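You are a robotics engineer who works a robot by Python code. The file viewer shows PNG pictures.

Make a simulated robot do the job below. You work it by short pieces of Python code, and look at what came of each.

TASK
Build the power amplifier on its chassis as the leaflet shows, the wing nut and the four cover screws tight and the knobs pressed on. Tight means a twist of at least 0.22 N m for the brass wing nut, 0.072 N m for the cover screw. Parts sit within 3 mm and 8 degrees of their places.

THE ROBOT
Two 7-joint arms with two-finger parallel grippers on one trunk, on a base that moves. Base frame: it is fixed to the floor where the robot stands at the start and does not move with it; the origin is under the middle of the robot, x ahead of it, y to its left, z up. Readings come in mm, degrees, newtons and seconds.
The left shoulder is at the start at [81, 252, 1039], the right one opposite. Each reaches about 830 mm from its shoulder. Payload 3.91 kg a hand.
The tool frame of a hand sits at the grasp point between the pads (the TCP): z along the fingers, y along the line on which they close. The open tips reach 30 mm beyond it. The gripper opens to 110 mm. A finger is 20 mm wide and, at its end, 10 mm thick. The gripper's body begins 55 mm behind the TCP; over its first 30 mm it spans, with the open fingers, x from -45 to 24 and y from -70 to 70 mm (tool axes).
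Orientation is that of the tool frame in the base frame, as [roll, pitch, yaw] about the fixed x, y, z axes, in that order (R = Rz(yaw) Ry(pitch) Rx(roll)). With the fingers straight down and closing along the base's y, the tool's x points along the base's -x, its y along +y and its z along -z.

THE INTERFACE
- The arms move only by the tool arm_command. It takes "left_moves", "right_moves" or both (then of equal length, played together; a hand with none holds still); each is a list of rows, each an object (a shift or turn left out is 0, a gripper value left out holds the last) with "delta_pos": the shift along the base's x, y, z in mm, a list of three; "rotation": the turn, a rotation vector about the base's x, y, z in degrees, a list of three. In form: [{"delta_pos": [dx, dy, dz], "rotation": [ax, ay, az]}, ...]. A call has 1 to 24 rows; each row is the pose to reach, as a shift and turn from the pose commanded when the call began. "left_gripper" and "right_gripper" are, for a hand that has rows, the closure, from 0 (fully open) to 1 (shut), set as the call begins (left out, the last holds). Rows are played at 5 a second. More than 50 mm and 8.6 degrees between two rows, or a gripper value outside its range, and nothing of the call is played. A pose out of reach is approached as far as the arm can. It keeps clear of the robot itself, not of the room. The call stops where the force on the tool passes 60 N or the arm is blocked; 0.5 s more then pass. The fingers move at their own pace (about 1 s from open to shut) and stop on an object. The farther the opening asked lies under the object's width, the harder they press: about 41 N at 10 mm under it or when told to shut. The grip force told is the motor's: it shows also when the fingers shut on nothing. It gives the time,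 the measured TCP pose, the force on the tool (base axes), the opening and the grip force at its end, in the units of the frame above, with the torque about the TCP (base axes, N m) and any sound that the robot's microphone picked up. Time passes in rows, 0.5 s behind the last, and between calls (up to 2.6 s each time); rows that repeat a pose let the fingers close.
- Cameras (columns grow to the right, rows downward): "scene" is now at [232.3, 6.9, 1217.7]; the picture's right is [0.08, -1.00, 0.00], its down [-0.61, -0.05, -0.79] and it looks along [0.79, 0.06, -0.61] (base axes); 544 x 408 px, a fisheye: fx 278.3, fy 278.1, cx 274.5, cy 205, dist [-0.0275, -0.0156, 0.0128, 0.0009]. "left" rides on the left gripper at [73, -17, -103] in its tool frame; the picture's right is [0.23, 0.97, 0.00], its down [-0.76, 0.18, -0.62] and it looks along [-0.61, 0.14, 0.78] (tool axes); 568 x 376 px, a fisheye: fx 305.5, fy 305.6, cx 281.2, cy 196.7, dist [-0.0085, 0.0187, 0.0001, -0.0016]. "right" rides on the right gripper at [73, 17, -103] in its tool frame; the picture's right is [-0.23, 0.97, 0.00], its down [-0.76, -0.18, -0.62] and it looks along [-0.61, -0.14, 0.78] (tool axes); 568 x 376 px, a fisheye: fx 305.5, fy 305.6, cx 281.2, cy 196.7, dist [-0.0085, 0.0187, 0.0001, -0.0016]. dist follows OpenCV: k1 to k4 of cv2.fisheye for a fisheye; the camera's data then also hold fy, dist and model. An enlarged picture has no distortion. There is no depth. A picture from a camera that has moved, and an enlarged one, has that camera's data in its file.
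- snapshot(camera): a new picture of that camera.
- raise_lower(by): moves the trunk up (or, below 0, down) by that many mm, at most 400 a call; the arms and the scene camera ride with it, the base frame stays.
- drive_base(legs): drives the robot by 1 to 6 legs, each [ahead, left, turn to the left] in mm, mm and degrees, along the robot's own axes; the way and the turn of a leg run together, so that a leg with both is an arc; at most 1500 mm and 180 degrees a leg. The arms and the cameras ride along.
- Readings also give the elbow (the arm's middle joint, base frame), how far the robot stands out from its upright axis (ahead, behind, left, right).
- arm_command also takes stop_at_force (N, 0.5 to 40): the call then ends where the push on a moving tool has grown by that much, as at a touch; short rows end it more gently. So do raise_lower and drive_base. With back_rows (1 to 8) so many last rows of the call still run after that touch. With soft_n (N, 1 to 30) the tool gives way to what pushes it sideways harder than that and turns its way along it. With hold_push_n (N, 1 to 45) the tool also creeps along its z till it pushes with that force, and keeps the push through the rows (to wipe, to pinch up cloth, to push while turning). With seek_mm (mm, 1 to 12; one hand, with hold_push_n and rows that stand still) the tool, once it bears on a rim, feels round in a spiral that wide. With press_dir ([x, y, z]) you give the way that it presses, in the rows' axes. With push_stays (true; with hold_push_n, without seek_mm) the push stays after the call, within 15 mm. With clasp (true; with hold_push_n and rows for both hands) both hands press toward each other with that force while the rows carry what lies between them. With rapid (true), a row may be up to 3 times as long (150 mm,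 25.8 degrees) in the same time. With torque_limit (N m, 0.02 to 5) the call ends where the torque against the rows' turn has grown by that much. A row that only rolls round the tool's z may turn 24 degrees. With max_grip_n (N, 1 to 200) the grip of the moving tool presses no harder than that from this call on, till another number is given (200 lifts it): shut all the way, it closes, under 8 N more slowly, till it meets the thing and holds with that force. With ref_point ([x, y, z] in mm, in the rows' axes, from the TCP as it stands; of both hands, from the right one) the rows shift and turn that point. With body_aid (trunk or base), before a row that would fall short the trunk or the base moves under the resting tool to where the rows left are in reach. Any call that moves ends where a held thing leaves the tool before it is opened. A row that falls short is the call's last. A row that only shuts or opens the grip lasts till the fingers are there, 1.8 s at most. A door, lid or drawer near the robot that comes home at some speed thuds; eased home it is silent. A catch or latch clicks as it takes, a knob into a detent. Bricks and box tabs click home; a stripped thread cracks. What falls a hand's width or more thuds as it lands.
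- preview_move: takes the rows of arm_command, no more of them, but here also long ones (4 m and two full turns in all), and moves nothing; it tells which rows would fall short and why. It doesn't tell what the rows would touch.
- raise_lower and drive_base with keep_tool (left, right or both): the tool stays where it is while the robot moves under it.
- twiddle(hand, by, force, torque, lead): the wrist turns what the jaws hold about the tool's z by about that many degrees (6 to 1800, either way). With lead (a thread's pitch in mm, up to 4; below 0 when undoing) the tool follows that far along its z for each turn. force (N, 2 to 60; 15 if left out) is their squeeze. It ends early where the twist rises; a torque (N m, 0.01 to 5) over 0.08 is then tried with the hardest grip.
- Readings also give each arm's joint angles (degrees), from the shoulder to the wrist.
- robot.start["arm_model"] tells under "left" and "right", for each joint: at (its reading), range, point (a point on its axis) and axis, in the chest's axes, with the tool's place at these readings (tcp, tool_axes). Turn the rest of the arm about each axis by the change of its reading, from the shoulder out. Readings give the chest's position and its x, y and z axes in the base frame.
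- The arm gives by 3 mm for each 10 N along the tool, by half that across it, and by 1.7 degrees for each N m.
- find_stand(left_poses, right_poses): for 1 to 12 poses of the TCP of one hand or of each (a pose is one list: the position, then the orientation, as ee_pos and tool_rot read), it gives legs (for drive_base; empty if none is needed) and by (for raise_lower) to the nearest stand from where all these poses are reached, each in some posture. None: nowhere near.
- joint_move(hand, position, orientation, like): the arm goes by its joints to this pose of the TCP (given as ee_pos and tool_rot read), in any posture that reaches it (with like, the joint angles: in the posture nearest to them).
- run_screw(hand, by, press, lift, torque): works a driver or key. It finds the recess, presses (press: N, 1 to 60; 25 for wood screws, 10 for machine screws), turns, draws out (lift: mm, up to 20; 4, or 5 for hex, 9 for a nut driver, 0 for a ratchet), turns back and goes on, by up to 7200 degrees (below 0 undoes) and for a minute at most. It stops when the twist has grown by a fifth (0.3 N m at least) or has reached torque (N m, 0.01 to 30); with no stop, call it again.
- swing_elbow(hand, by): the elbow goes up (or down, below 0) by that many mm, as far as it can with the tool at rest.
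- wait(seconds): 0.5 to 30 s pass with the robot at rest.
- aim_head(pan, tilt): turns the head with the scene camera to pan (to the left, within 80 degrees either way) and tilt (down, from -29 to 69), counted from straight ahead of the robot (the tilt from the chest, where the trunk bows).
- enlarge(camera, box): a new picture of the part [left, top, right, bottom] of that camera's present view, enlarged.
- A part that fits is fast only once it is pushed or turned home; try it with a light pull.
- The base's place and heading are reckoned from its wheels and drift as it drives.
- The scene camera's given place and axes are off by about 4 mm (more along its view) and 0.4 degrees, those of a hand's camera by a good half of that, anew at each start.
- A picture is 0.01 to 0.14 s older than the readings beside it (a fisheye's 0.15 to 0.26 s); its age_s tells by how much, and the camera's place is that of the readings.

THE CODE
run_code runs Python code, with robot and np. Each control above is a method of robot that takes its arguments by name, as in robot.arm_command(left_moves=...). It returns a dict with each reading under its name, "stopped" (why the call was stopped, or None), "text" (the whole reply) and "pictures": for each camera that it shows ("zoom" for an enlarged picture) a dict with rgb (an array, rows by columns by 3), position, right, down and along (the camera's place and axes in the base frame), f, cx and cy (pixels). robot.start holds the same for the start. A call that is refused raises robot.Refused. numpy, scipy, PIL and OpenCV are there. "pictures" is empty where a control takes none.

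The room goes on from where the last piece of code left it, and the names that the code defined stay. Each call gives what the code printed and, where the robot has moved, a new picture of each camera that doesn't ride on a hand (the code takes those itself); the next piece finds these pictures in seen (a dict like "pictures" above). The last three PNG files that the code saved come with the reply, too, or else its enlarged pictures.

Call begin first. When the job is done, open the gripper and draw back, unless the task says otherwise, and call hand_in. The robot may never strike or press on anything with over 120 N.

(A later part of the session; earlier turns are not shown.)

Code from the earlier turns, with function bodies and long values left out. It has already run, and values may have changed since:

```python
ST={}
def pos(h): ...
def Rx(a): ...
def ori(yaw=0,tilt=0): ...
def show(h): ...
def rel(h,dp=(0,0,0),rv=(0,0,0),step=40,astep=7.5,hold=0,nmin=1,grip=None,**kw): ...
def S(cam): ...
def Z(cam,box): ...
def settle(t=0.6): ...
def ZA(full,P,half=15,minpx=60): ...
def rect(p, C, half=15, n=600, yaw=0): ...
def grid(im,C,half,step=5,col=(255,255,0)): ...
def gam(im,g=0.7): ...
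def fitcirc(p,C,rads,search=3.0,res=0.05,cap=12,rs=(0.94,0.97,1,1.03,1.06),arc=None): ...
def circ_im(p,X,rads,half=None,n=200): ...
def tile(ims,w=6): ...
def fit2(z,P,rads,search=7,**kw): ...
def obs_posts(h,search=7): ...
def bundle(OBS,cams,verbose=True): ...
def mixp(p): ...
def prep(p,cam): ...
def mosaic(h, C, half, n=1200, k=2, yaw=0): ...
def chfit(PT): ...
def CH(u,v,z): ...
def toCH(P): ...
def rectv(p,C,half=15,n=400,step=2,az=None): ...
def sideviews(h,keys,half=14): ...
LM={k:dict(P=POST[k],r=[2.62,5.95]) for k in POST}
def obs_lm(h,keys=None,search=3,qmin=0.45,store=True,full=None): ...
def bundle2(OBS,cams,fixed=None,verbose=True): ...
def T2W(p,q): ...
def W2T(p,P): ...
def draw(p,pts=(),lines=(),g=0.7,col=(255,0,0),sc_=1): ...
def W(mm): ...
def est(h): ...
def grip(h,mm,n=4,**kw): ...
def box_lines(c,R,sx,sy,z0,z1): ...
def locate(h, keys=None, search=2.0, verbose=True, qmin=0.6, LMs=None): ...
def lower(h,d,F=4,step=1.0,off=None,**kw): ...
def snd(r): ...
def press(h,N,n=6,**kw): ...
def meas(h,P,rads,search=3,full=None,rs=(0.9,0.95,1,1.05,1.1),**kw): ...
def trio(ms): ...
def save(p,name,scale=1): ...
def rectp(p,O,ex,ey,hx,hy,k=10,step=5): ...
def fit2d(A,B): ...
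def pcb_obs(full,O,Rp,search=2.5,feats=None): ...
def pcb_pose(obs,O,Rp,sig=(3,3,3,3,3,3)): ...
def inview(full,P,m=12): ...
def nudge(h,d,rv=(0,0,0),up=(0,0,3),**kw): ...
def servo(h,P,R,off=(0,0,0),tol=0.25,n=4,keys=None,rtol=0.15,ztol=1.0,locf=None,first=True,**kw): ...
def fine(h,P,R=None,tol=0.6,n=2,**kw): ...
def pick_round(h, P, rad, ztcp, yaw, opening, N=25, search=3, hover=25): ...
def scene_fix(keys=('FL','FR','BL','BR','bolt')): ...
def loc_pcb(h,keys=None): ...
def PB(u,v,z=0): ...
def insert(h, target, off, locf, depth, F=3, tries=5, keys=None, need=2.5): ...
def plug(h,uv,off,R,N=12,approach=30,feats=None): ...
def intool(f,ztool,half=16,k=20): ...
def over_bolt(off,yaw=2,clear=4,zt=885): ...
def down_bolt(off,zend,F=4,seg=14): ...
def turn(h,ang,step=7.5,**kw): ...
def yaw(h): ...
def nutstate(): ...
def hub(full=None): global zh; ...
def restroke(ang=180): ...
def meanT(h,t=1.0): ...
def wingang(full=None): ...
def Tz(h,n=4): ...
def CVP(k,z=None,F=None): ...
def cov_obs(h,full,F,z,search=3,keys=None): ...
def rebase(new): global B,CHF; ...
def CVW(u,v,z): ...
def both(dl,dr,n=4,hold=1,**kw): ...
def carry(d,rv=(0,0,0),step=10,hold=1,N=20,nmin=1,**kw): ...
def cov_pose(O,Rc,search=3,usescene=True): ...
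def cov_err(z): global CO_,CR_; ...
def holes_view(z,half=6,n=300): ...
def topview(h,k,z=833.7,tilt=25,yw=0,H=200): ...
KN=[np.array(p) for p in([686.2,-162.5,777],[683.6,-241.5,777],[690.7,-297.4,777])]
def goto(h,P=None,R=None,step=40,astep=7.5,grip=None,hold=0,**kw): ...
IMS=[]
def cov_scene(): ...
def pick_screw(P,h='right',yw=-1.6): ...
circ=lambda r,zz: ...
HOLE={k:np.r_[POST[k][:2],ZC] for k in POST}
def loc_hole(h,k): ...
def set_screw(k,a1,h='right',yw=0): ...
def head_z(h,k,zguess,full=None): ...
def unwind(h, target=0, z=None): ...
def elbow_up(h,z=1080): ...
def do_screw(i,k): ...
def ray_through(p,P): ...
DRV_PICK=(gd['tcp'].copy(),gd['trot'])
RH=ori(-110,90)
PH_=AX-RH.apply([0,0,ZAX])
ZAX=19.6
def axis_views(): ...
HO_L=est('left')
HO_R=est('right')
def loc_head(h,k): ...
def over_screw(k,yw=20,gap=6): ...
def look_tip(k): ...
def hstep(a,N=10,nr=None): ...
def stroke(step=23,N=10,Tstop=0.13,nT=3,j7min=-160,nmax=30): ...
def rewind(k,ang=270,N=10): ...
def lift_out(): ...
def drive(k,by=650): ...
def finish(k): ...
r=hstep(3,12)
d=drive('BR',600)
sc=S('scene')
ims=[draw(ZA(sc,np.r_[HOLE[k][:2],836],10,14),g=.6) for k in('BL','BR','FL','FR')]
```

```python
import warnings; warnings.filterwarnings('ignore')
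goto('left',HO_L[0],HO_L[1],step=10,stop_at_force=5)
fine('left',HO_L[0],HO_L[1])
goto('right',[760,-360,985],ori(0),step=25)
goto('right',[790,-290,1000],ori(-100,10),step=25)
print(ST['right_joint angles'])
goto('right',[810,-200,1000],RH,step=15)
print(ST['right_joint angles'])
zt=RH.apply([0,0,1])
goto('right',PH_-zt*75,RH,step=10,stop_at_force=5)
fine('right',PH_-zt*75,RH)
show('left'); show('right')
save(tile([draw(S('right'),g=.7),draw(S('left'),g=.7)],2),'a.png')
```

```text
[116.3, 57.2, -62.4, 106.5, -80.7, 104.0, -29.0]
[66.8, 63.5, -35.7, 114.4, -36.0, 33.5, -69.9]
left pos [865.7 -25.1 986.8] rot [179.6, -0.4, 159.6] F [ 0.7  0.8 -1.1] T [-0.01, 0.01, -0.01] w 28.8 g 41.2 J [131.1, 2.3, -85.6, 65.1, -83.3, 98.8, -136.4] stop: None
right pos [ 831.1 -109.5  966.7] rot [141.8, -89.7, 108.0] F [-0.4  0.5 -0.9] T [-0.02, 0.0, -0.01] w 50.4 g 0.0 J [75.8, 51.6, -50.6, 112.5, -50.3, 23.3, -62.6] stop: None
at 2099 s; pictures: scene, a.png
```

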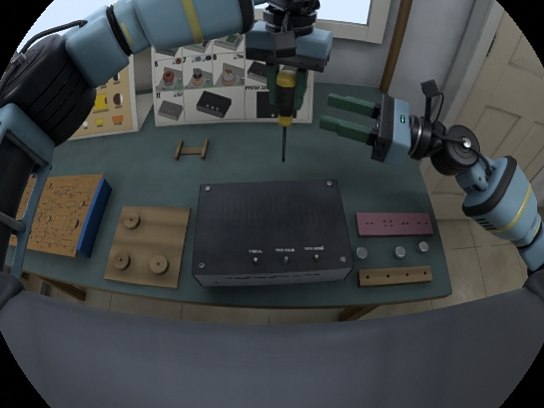

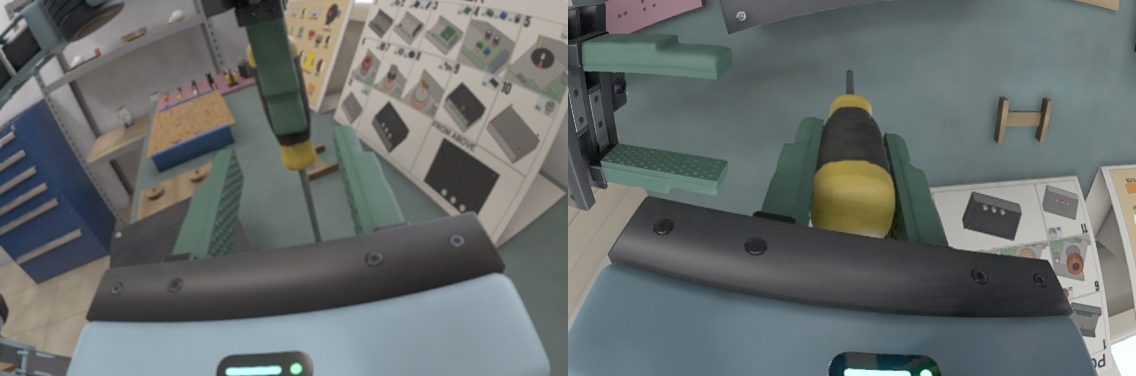

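```python
pl,rl=fine('left',HO_L[0],HO_L[1]); print(pl)
tgt=pl+(HO_R[0]-HO_L[0])
goto('right',tgt-zt*30,RH,step=6,stop_at_force=4)
settle(); pl,rl=est('left'); tgt=pl+(HO_R[0]-HO_L[0]); print(pl)
goto('right',tgt,RH,step=3,stop_at_force=4)
settle(); pl,rl=est('left'); tgt=pl+(HO_R[0]-HO_L[0])
pr,rr=fine('right',tgt,RH); pl,rl=est('left')
print('left TCP in right tool',rr.inv().apply(pl-pr),'before',HO_R[1].inv().apply(HO_L[0]-HO_R[0]))
show('left'); show('right')
sc=S('scene')
save(tile([draw(S('right'),g=.7),draw(S('left'),g=.7),draw(ZA(sc,[864,-22,960],60,60),g=.7)],2),'a.png')
```

```text
[865.2  -24.36 987.62]
[865.2  -24.26 987.67]
left TCP in right tool [23.04  0.22 18.42] before [23.02 -0.03 18.12]
left pos [865.5 -24.5 987.5] rot [179.7, -0.5, 159.7] F [-0.8  0.4 -0.6] T [0.0, 0.0, -0.01] w 28.8 g 41.5 J [131.2, 2.3, -85.5, 65.2, -83.2, 98.9, -136.4] stop: None
right pos [857.7 -41.5 964.6] rot [143.9, -89.6, 105.9] F [ 0.5  0.7 -0.5] T [0.01, -0.01, -0.01] w 50.4 g 0.0 J [86.2, 42.0, -62.2, 106.3, -57.3, 16.8, -56.0] stop: None
at 2112 s; pictures: scene, a.png
```

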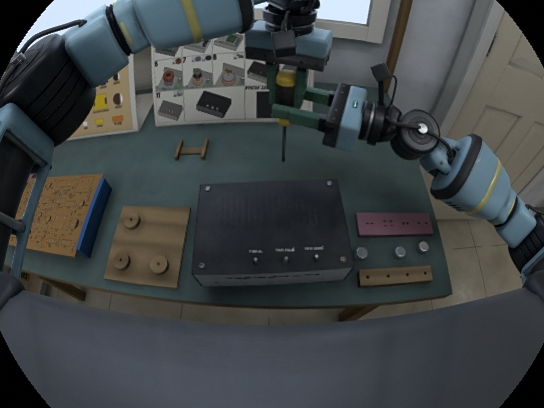

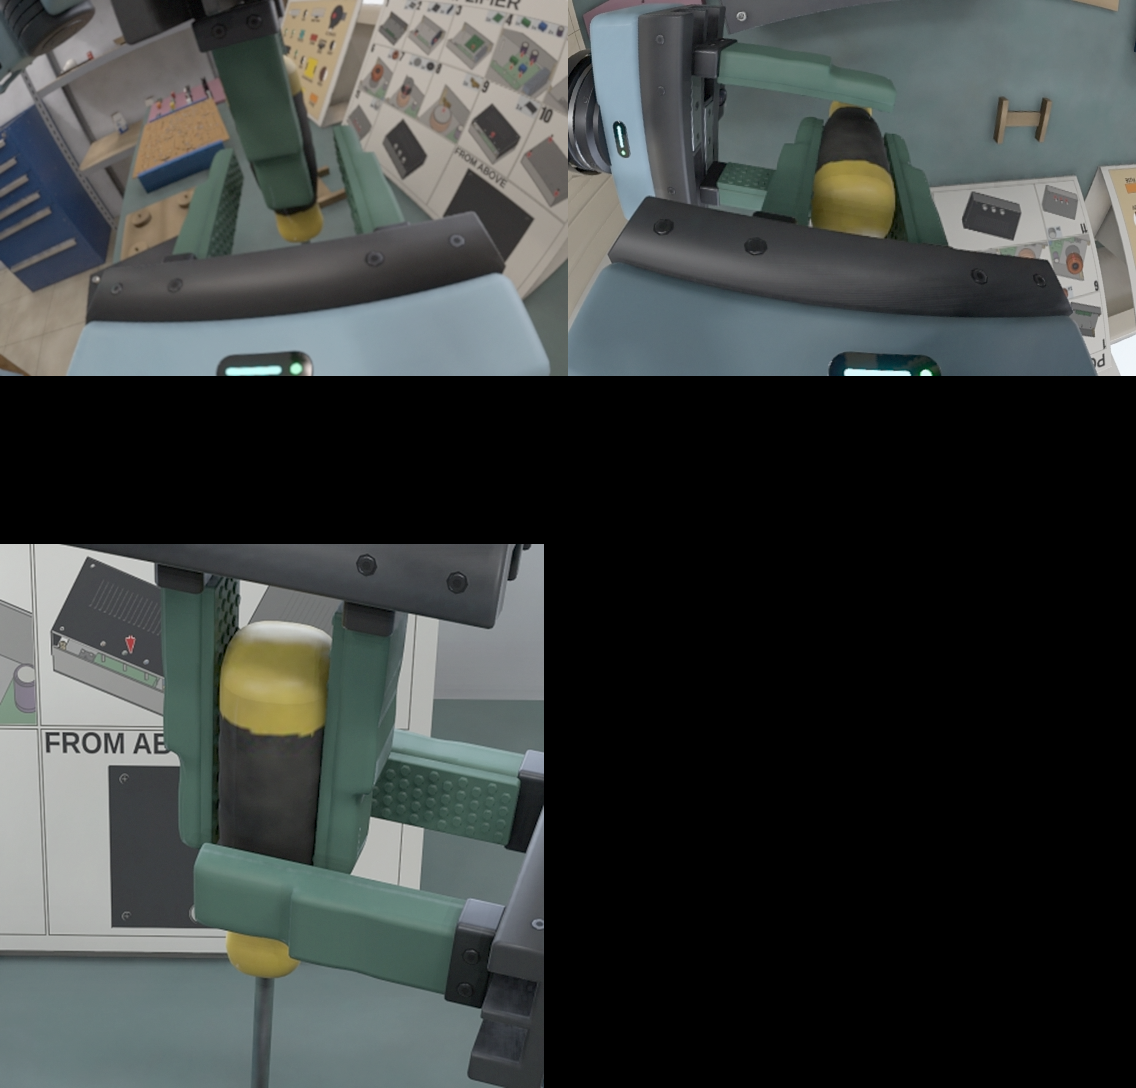

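```python
grip('right',0,n=8,max_grip_n=200); show('right'); show('left')
assert 25<ST['right_width']<33 and ST['right_gripper_force']>30
grip('left',44,n=6); show('left'); show('right')
r=rel('left',[0,0,95],step=5,stop_at_force=5); print(r['stopped'])
show('left'); show('right')
sc=S('scene')
save(tile([draw(S('right'),g=.7),draw(ZA(sc,[864,-22,960],60,60),g=.7)],2),'a.png')
```

```text
right pos [857.3 -41.3 964.6] rot [142.7, -89.6, 107.1] F [-2.1  0.6 -0.3] T [0.01, -0.03, 0.05] w 32.3 g 41.2 J [86.2, 42.0, -62.1, 106.4, -57.2, 16.9, -56.0] stop: None
left pos [865.9 -24.7 987.5] rot [179.7, -0.4, 159.7] F [ 2.2 -1.  -1. ] T [-0.01, -0.06, 0.04] w 28.8 g 40.9 J [131.2, 2.3, -85.5, 65.2, -83.3, 98.9, -136.4] stop: None
left pos [864.1 -23.6 988. ] rot [179.7, -0.4, 159.7] F [ 0.5 -1.9 -1.1] T [0.0, 0.0, -0.01] w 43.7 g 0.0 J [131.2, 2.6, -85.5, 65.7, -83.2, 98.9, -136.2] stop: None
right pos [857.8 -41.5 964.5] rot [145.6, -89.6, 104.4] F [0.3 0.3 0.6] T [0.0, 0.02, -0.03] w 32.3 g 40.8 J [86.3, 42.0, -62.2, 106.3, -57.3, 16.8, -56.0] stop: None
None
left pos [ 864.4  -24.7 1082.3] rot [179.7, -0.4, 159.7] F [ 0.1 -0.5 -1. ] T [0.03, 0.01, -0.03] w 43.7 g 0.1 J [141.5, -1.2, -85.0, 55.0, -75.9, 105.3, -141.2] stop: None
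right pos [857.6 -41.6 964.5] rot [143.7, -89.6, 106.1] F [-0.1  0.2 -0.5] T [0.03, 0.02, -0.02] w 32.3 g 41.6 J [86.3, 42.0, -62.2, 106.3, -57.3, 16.8, -56.0] stop: None
at 2120 s; pictures: scene, a.png
```

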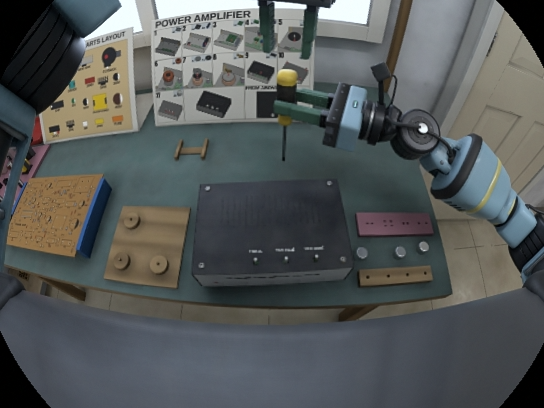

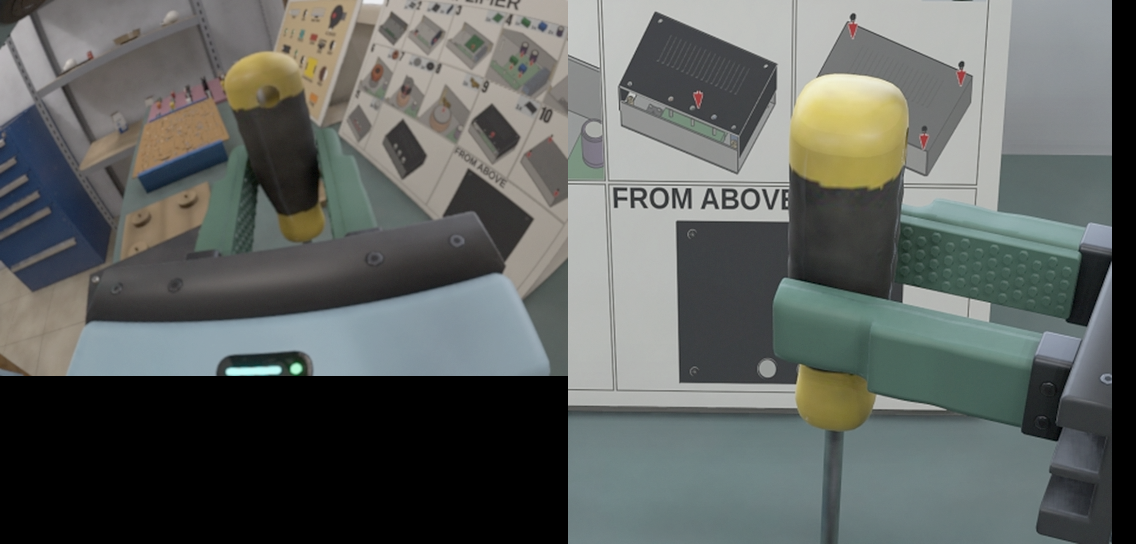

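```python
goto('left',[820,150,1085],ori(0),step=25)
goto('left',[720,330,1040],ori(0),step=25)
goto('right',PH_+[0,0,45],RH,step=10)
goto('right',[860,-130,1010],RH,step=15)
goto('right',[850,-140,965],ori(-110,10),step=15,astep=5); print(ST['right_joint angles'],ST['right_width'])
goto('right',[860,-200,965],ori(-60,3),step=15,astep=5); print(ST['right_joint angles'],ST['right_width'])
goto('right',DRV_PICK[0]+[0,0,60],DRV_PICK[1],step=15,astep=5)
fine('right',DRV_PICK[0]+[0,0,60],DRV_PICK[1])
show('right')
sc=S('scene')
save(tile([draw(S('right'),g=.7),draw(ZA(sc,[990,-290,810],130,130),g=.7)],2),'a.png')
```

```text
[130.6, 35.3, -89.3, 95.1, -80.5, 85.5, -9.7] 32.3
[129.5, 36.9, -87.6, 88.4, -81.0, 96.4, -67.9] 32.3
right pos [ 951.  -273.9  855.7] rot [-179.8, -3.7, 159.2] F [ 0.5  0.4 -1.4] T [0.02, 0.04, 0.0] w 32.3 g 41.1 J [118.9, 29.9, -91.6, 57.9, -87.6, 89.1, -131.5] stop: None
at 2139 s; pictures: scene, a.png
```

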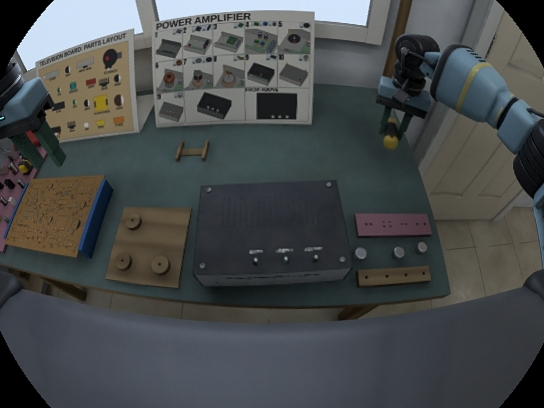

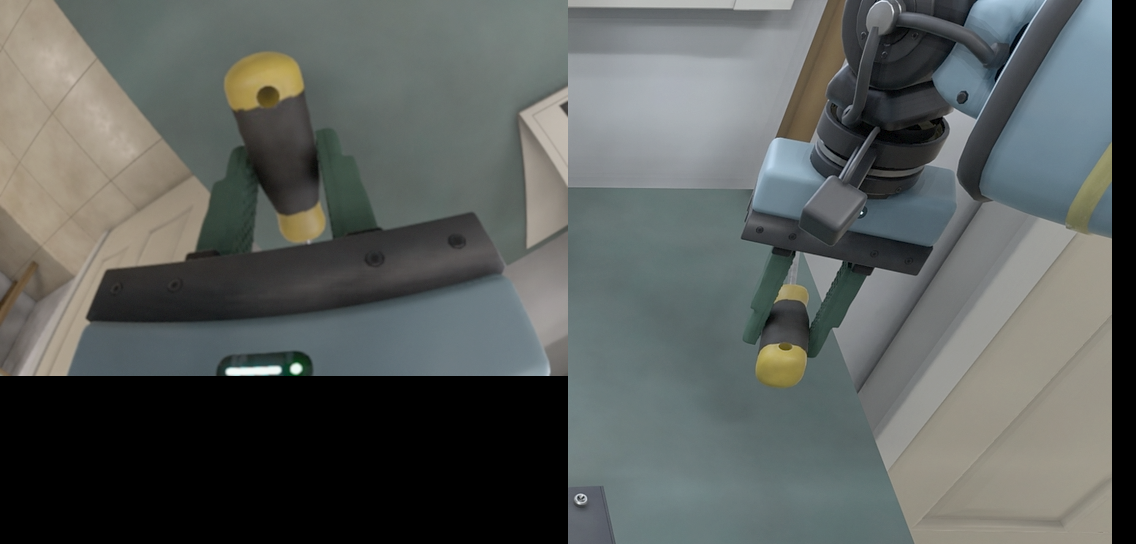

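```python
r=rel('right',[0,0,-48],step=4,stop_at_force=4); print(r['stopped'],pos('right'))
if not r['stopped']:
    r=lower('right',18,F=2.5,step=0.8)
settle(1.0); show('right')
print('dz',pos('right')-DRV_PICK[0])
sc=S('scene')
save(tile([draw(S('right'),g=.7),draw(ZA(sc,[990,-290,780],130,130),g=.7)],2),'a.png')
```

```text
None [ 951.3 -273.8  805.6]
lower: stopped in row 20 (right hand): the force on the tool changed by as much as was asked; the commanded pose now lies on the row's line, as far along as the tool got | F [-0.1 -0.3  0.2] T [-0.01, 0.0, 0.04] []
right pos [ 951.2 -273.4  793.5] rot [-179.8, -3.6, 159.3] F [ 0.2 -0.7 -0.1] T [0.05, 0.0, 0.0] w 32.3 g 41.0 J [113.3, 28.2, -92.4, 54.4, -89.6, 83.4, -133.3] stop: None
dz [-0.57  0.86 -1.32]
at 2148 s; pictures: scene, a.png
```

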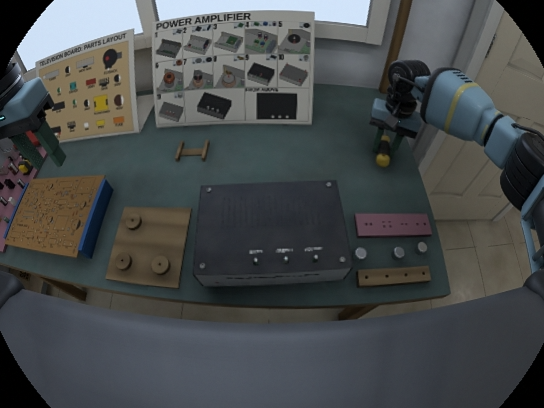

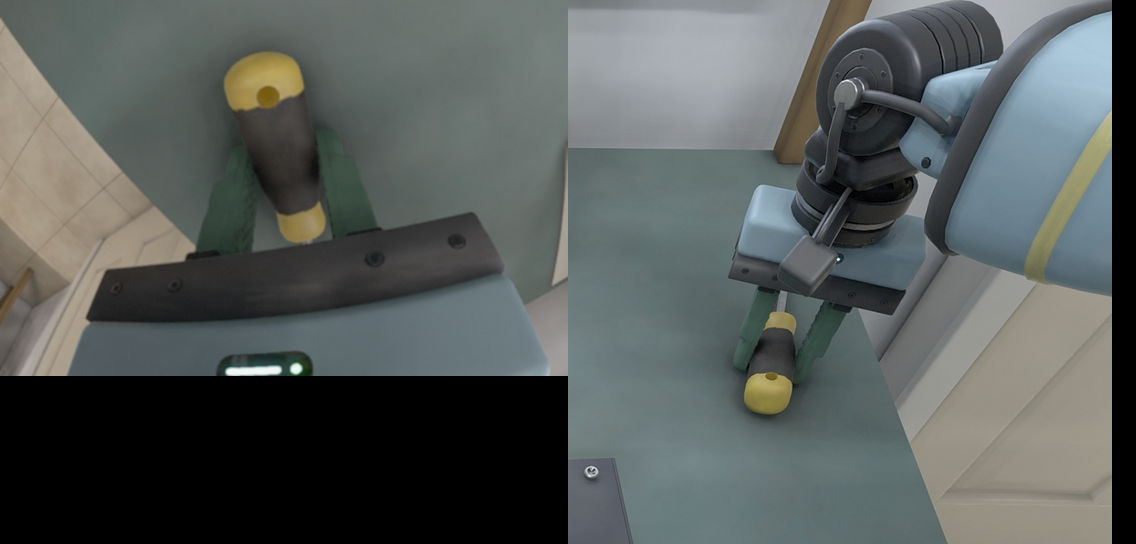

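```python
grip('right',37,n=6); settle(1.0); grip('right',52,n=5); show('right')
r=rel('right',[0,0,70],step=5,stop_at_force=4); print(r['stopped'])
goto('right',[900,-270,930],ori(-10),step=20)
im1=draw(S('right'),g=.7)
goto('right',[740,-240,900],ori(0),step=20,grip=W(36))
settle(1); fr=S('right'); sc=S('scene'); IMS.clear()
for P in KN:
    m=meas('right',np.r_[P[:2],777],10.2,4,full=fr); print(m['X'],m['r'],m['q'])
save(tile([im1,draw(fr,g=.7),draw(ZA(sc,[990,-290,780],130,130),g=.7)]+IMS,3),'a.png')
```

```text
right pos [ 951.2 -273.4  793.5] rot [-179.8, -3.6, 159.3] F [-0.5 -0.5 -0.6] T [0.0, -0.02, 0.0] w 52.4 g 0.0 J [113.3, 28.2, -92.4, 54.4, -89.6, 83.4, -133.3] stop: None
None
[ 685.78 -162.92  777.  ] [10.15] 0.9947715974085317
[ 682.96 -242.06  777.  ] [10.2] 0.9827865630022097
[ 690.   -298.04  777.  ] [10.25] 0.9734092358537495
at 2161 s; pictures: scene, a.png
```

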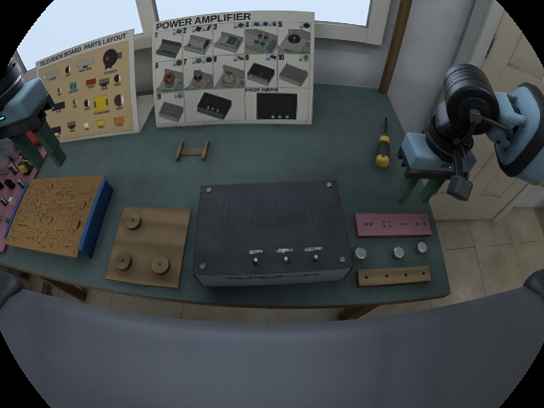

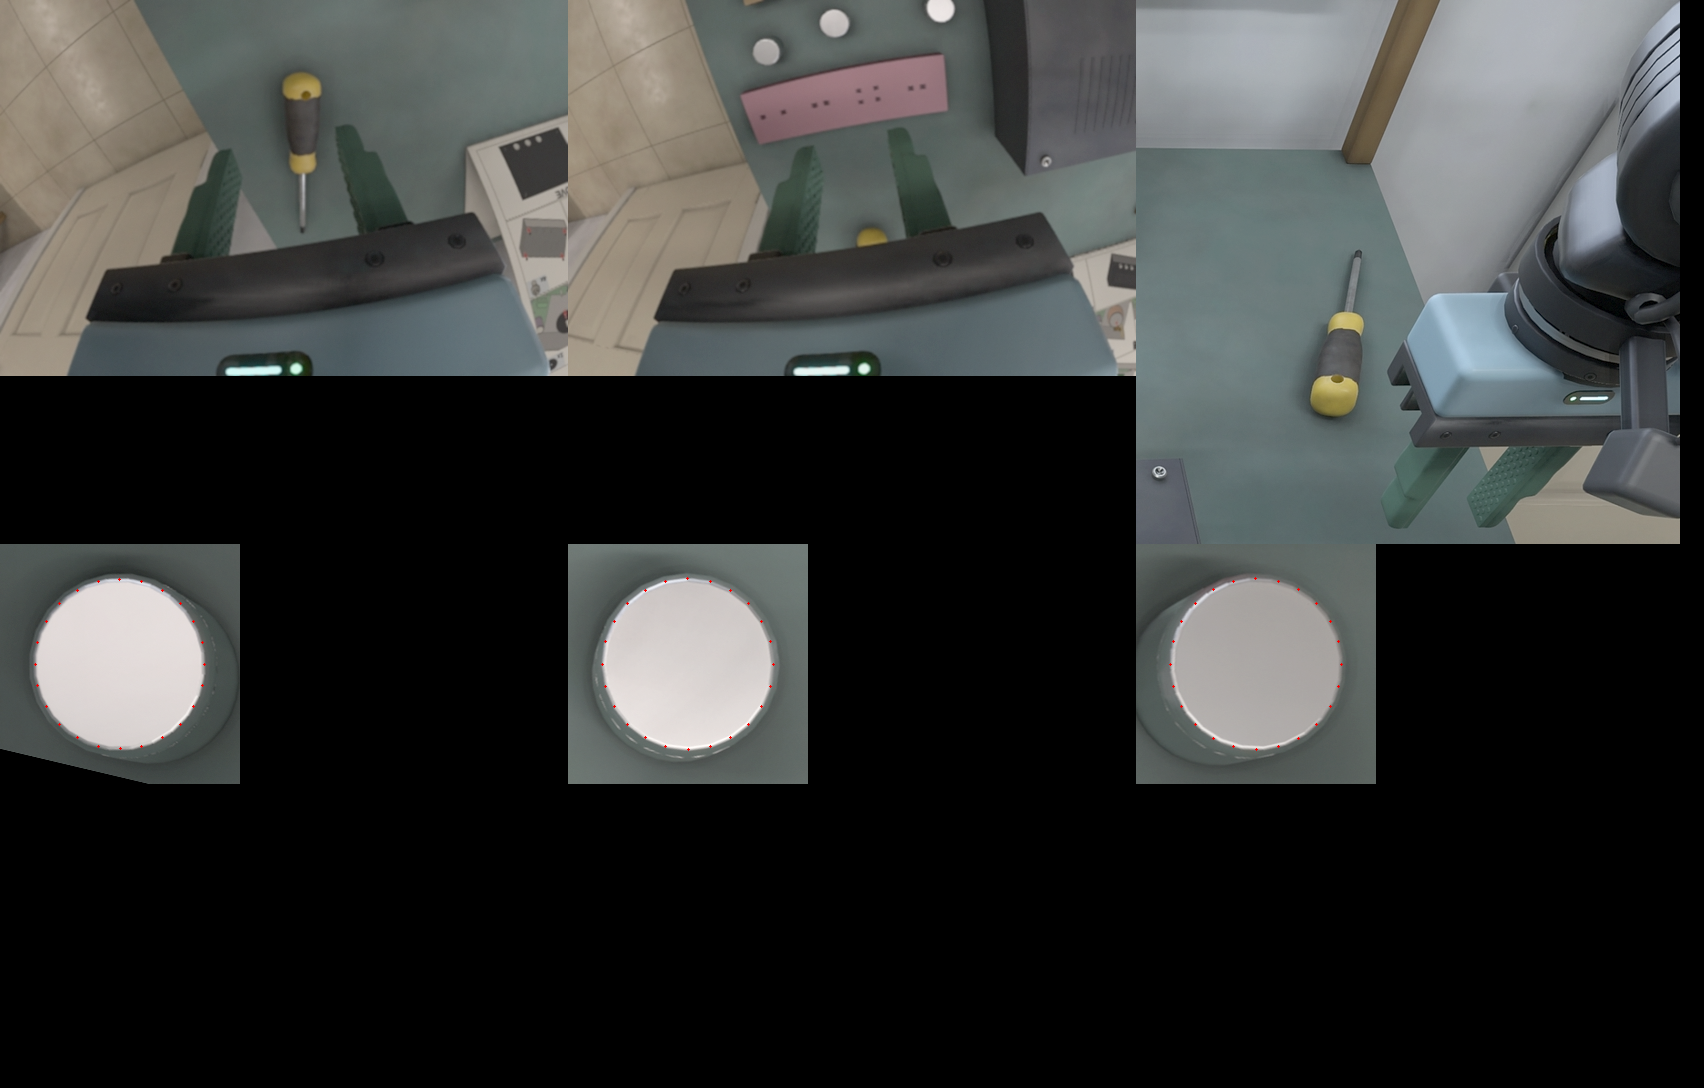

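```python
sc=S('scene')
z1=robot.enlarge(camera='scene',box=[150,88,240,128])['pictures']['zoom']
z2=robot.enlarge(camera='scene',box=[190,85,300,130])['pictures']['zoom']
goto('right',[740,-240,930],ori(0),step=20)
goto('right',[660,-20,915],ori(0),step=20)
settle(1); fr=S('right'); IMS.clear()
for k in('k1','k2','k3'):
    P=np.array(LM[k]['P']); m=meas('right',P,1.95,3,full=fr); print(k,P,m['X'],m['r'],m['q'])
save(tile([draw(z1,g=.9),draw(z2,g=.9),draw(fr,g=.7),draw(ZA(fr,LM['k2']['P'],20,20),g=.6)]+IMS,3),'a.png'); show('right')
```

```text
k1 [650.22  24.4  847.63] [649.76  23.72 847.63] [2.25] 0.9785875625034398
k2 [651.94 -20.88 847.11] [651.92 -21.08 847.11] [2.26] 0.9789558518085163
k3 [653.95 -65.99 847.62] [653.63 -65.75 847.62] [2.26] 0.9681872128783752
right pos [659.1 -20.3 914.9] rot [-179.9, -0.1, 179.9] F [ 0.2 -0.2 -1.1] T [0.0, 0.0, -0.03] w 36.5 g 0.1 J [126.4, 17.7, -89.6, 120.6, -84.6, 89.3, -77.2] stop: None
at 2165 s; pictures: scene, a.png
```

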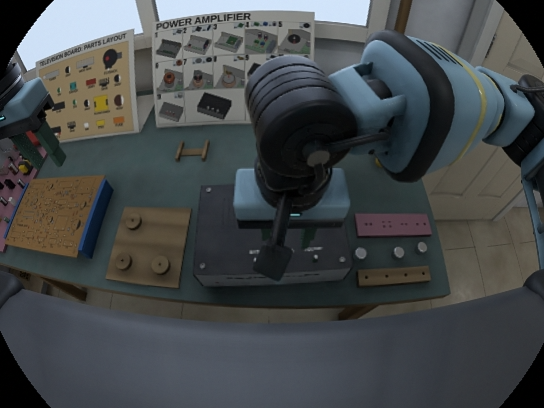

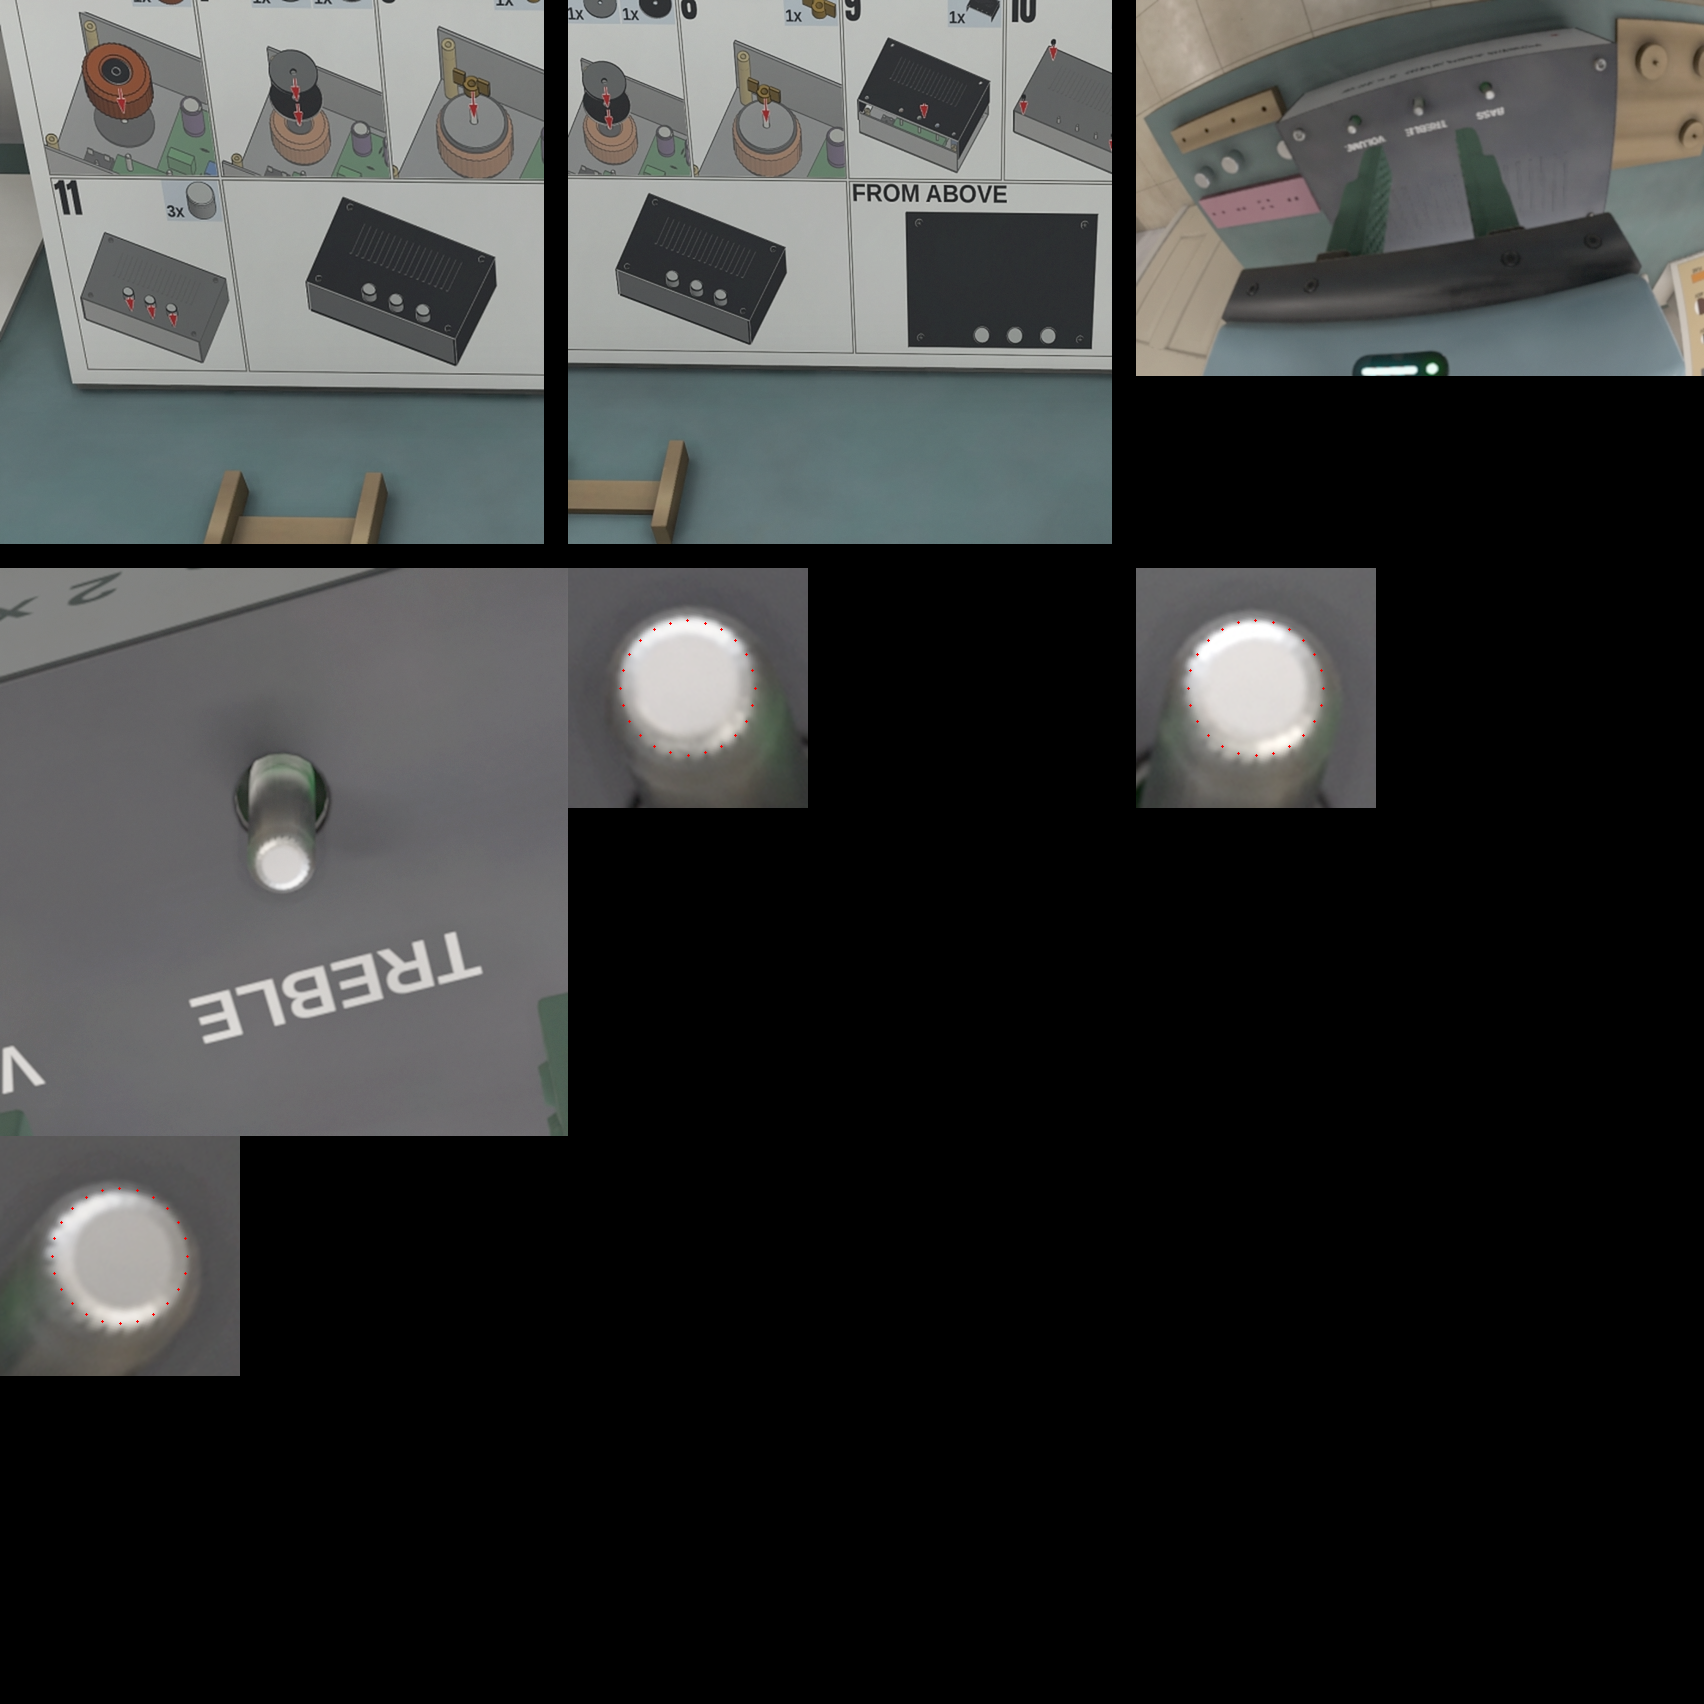

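```python
KN=[(685.8,-162.9),(683.0,-242.1),(690.0,-298.0)]
def get_knob(i,yw=2.3):
    IMS.clear(); x,y=KN[i]
    grip('right',30,n=5)
    goto('right',[pos('right')[0],pos('right')[1],915],step=15)
    goto('right',[x,y,915],ori(yw),step=25)
    fine('right',[x,y,915],ori(yw))
    goto('right',[x,y,818],ori(yw),step=6,stop_at_force=4)
    a=pick_round('right',[x,y,777],10.2,793.5,yw,30,N=200,search=3,hover=25)
    return a
a=get_knob(0)
save(tile([draw(S('right'),g=.7)]+IMS,3),'a.png')
```

```text
top [ 686.68 -162.26  777.  ] [10.15] 1.0 e [0.16 1.35]
  top [ 686.   -162.68  777.  ] [10.15] 0.99 e [0.24 0.2 ]
  before grip [-0.09 -0.52 15.13] [ 685.8  -161.77  792.13]
right pos [ 685.7 -162.   792.1] rot [179.9, 0.2, -177.9] F [-0.6  0.4 -0.2] T [0.02, 0.02, 0.01] w 20.6 g 40.9 J [112.1, 43.7, -98.7, 127.7, -104.8, 82.2, -96.7] stop: None
  in hand [-0.3  -0.13 15.13] [10.15] 0.905592531126551 [ 685.8  -161.77  792.13]
at 2186 s; pictures: scene, a.png
```

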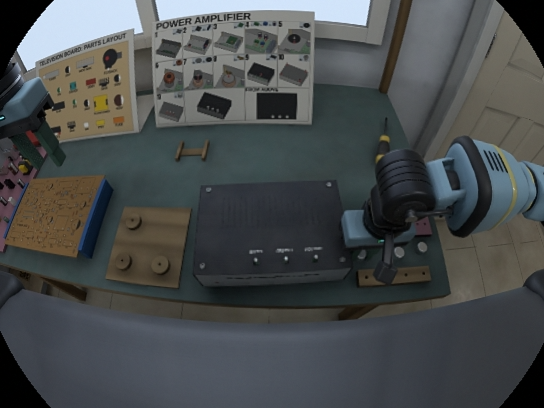

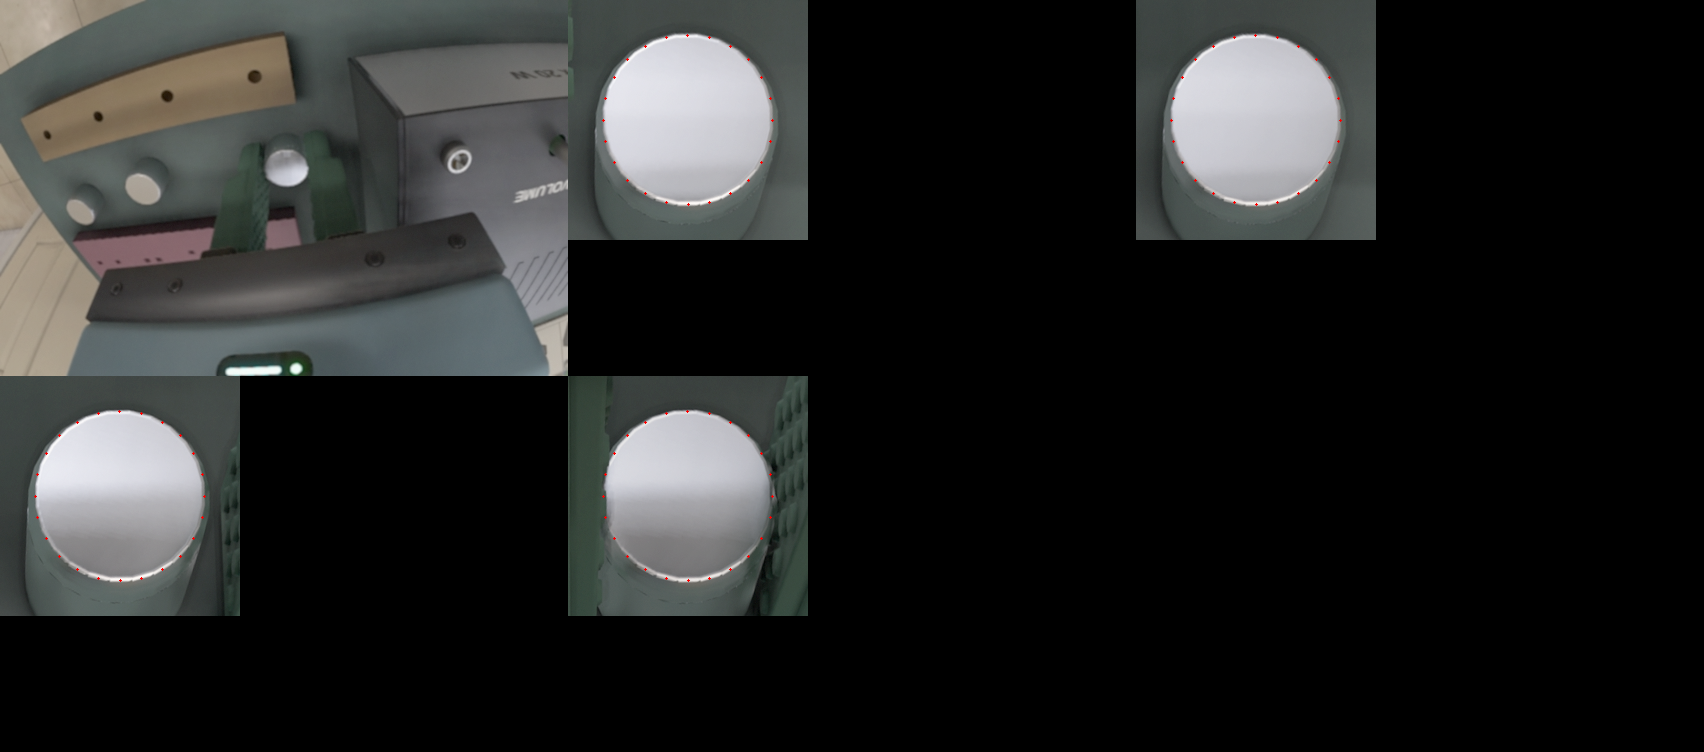

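```python
SH={k:np.array(v) for k,v in dict(k1=(649.9,24.0,847.3),k2=(651.9,-21.0,847.3),k3=(653.8,-65.9,847.3)).items()}
REF={}
def m_lm(h,k,P,full):
    if k in SH: return meas(h,P,2.28,2.5,full=full,rs=(.97,1,1.03))
    return meas(h,P,3.63,2.5,full=full,rs=(.98,1,1.02))
def loc_k(h,keys):
    settle(0.5); full=S(h); ts=[]
    for k in keys:
        m=m_lm(h,k,REF[k],full); print('   ',k,'q %.2f'%m['q'],(REF[k]-m['X'])[:2])
        if m['q']>0.6: ts.append(REF[k]-m['X'])
    t=np.mean(ts,0) if ts else np.zeros(3)
    return full['tcp']+t,full['trot'],t,full
def knob_over(k,a,refs,yw=2.3):
    IMS.clear(); R=ori(yw); off=np.array([a[0],a[1],a[2]+17]); P=SH[k]
    r=rel('right',[0,0,915-pos('right')[2]],step=8,stop_at_force=6)
    if r['stopped']: raise RuntimeError(r['stopped'])
    goto('right',[P[0],P[1],915],R,step=20)
    REF[k]=P.copy()
    servo('right',P+[0,0,26],R,off,locf=loc_k,keys=[k],tol=0.4,rtol=0.4,ztol=2,n=3)
    p,r_,t,full=loc_k('right',[k])
    for q in refs:
        P0=SH[q] if q in SH else np.r_[HOLE[q][:2],838.1]
        m=m_lm('right',q,P0,full); REF[q]=m['X']+t; print(q,REF[q],m['q'])
    top=T2W(full,a); m=meas('right',top,10.2,2,full=full); print('knob in hand',W2T(full,m['X']),m['q'])
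    rel('right',[0,0,-22],step=3,hold=1,stop_at_force=3)
    servo('right',P+[0,0,3.5],R,off,locf=loc_k,keys=refs,tol=0.35,rtol=0.4,ztol=1.5,n=4)
    return off
off=knob_over('k1',a,['k2','FL'])
fr=S('right'); sc=S('scene'); fl=S('left')
save(tile([draw(ZA(fr,SH['k1'],25,30),g=.6),draw(ZA(sc,SH['k1'],25,30),g=.6)]+IMS[-2:],2),'a.png'); show('right')
```

```text
k1 q 0.97 [-0.86  0.26]
  err [ -0.77   0.41 -10.28] [ 0.33 -0.27 -0.26]
    k1 q 0.96 [-0.64 -0.12]
  err [-0.05  0.05  0.09] [ 0.27 -0.27 -0.26]
    k1 q 0.96 [-0.72 -0.18]
k2 [651.78 -20.98 847.3 ] 0.9560815315618517
FL [642.43 106.6  838.1 ] 0.9997043713206638
knob in hand [-0.18 -0.08 15.13] 0.8883560768187586
    k2 q 0.94 [-0.6  -0.66]
    FL q 1.00 [-0.28 -0.7 ]
  err [-0.06 -0.47  0.95] [ 0.21 -0.24 -0.22]
    k2 q 0.94 [-1.72  0.42]
    FL q 1.00 [-1.22  0.5 ]
  err [-1.17  0.04 -0.42] [ 0.24 -0.26 -0.29]
    k2 q 0.95 [-0.66 -0.06]
    FL q 1.00 [-0.42 -0.1 ]
  err [ 0.9  -0.91 -0.48] [ 0.18 -0.25 -0.21]
    k2 q 0.94 [-1.46 -0.44]
    FL q 1.00 [-1.04 -0.72]
  err [ 0.01  0.67 -0.15] [ 0.24 -0.28 -0.23]
    k2 q 0.95 [-1.28 -0.28]
    FL q 1.00 [-0.7  -0.82]
  err [ 0.19 -1.   -0.32] [ 0.26 -0.25 -0.28]
right pos [650.2  26.1 883.5] rot [-179.8, -0.2, -177.4] F [ 0.  -0.4  0.4] T [0.01, 0.0, 0.01] w 20.6 g 40.9 J [122.8, 9.1, -92.0, 115.5, -89.2, 87.9, -76.4] stop: None
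at 2206 s; pictures: scene, a.png
```

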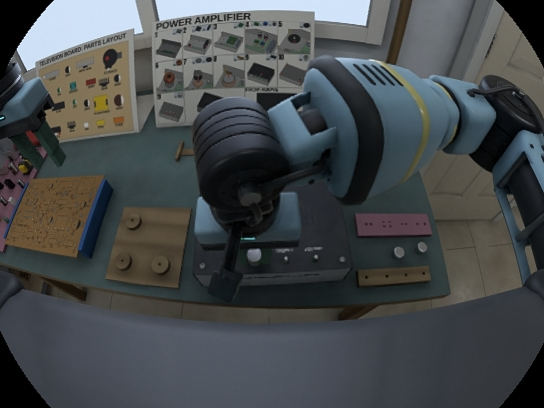

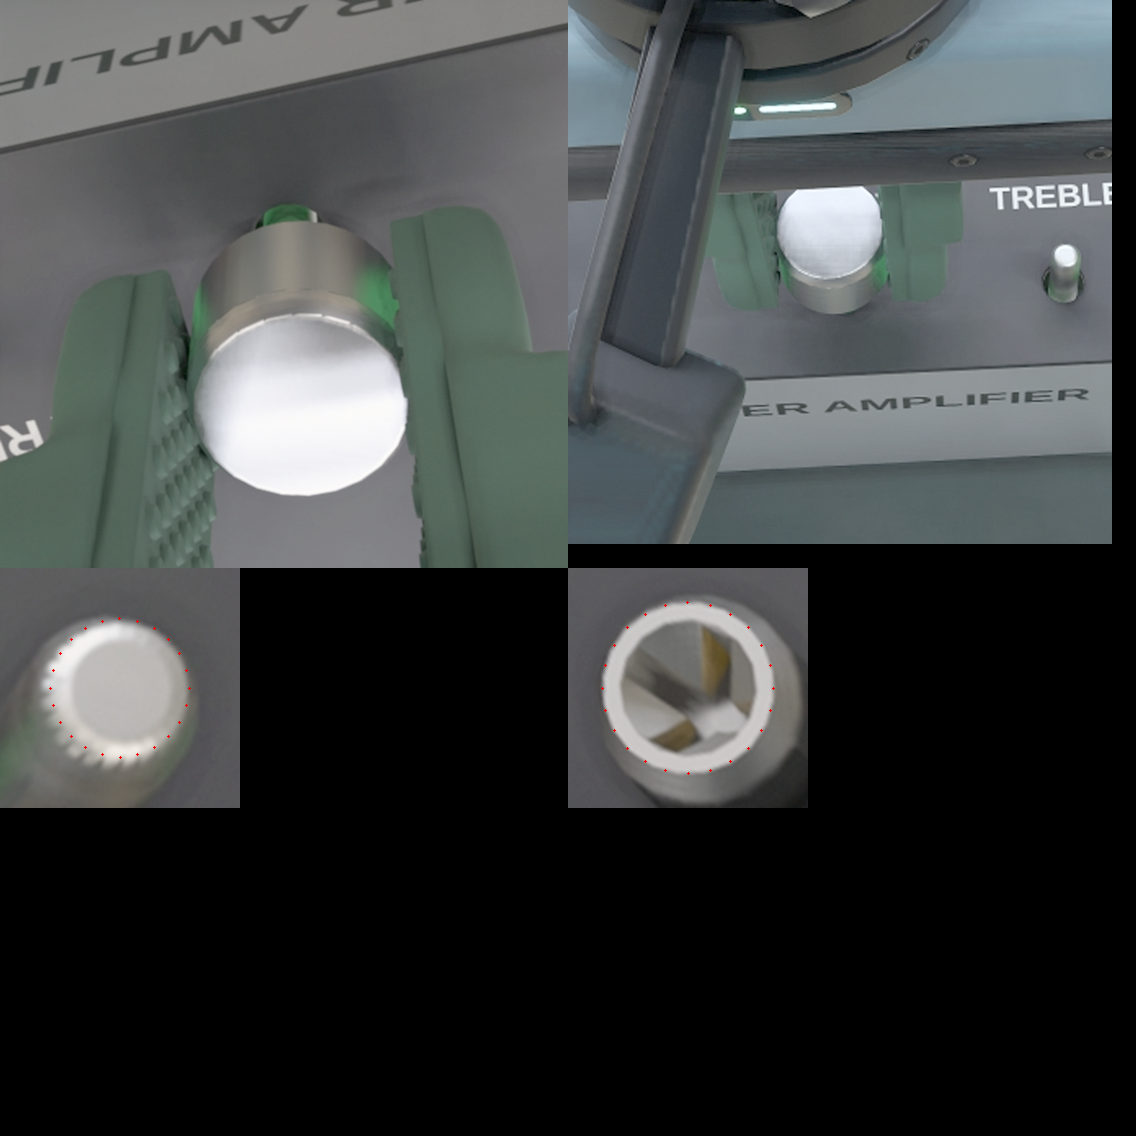

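```python
def kerr(k,refs,off,dz=0):
    p,r,t,full=loc_k('right',refs); e=SH[k]+[0,0,dz]-(p+r.apply(off)); print('  err',e); return e
def trim(k,refs,off,n=4,tol=0.45):
    for i in range(n):
        e=kerr(k,refs,off)
        if np.linalg.norm(e[:2])<tol: break
        nudge('right',[e[0]*.55,e[1]*.55,0])
trim('k1',['k2','FL'],off)
r=lower('right',16,F=4,step=0.8)
e=kerr('k1',['k2','FL'],off); show('right')
fr=S('right'); sc=S('scene')
save(tile([draw(ZA(fr,SH['k1'],25,30),g=.6),draw(ZA(sc,SH['k1'],25,30),g=.6)],2),'a.png')
```

```text
k2 q 0.96 [-1.32 -0.22]
    FL q 1.00 [-0.74 -0.78]
  err [ 0.23 -0.99 -3.88]
    k2 q 0.94 [-0.76 -0.44]
    FL q 1.00 [-0.5  -0.54]
  err [-0.57  0.06 -3.02]
    k2 q 0.94 [-0.9  -0.34]
    FL q 1.00 [-0.4 -0.6]
  err [-0.32 -0.01 -2.65]
lower: None | F [-0.7  1.1  2.3] T [0.02, -0.05, -0.01] ['heard: snap']
    k2 q 0.93 [-1.04 -1.18]
    FL q 1.00 [-0.72 -0.98]
  err [-0.08  0.02 12.94]
right pos [649.9  25.4 866.6] rot [-179.7, -0.1, -177.6] F [-1.2  2.1  1.2] T [-0.06, -0.08, -0.12] w 20.6 g 40.8 J [121.3, 9.1, -93.6, 115.6, -91.4, 87.0, -76.1] stop: None
at 2215 s; pictures: scene, a.png
```

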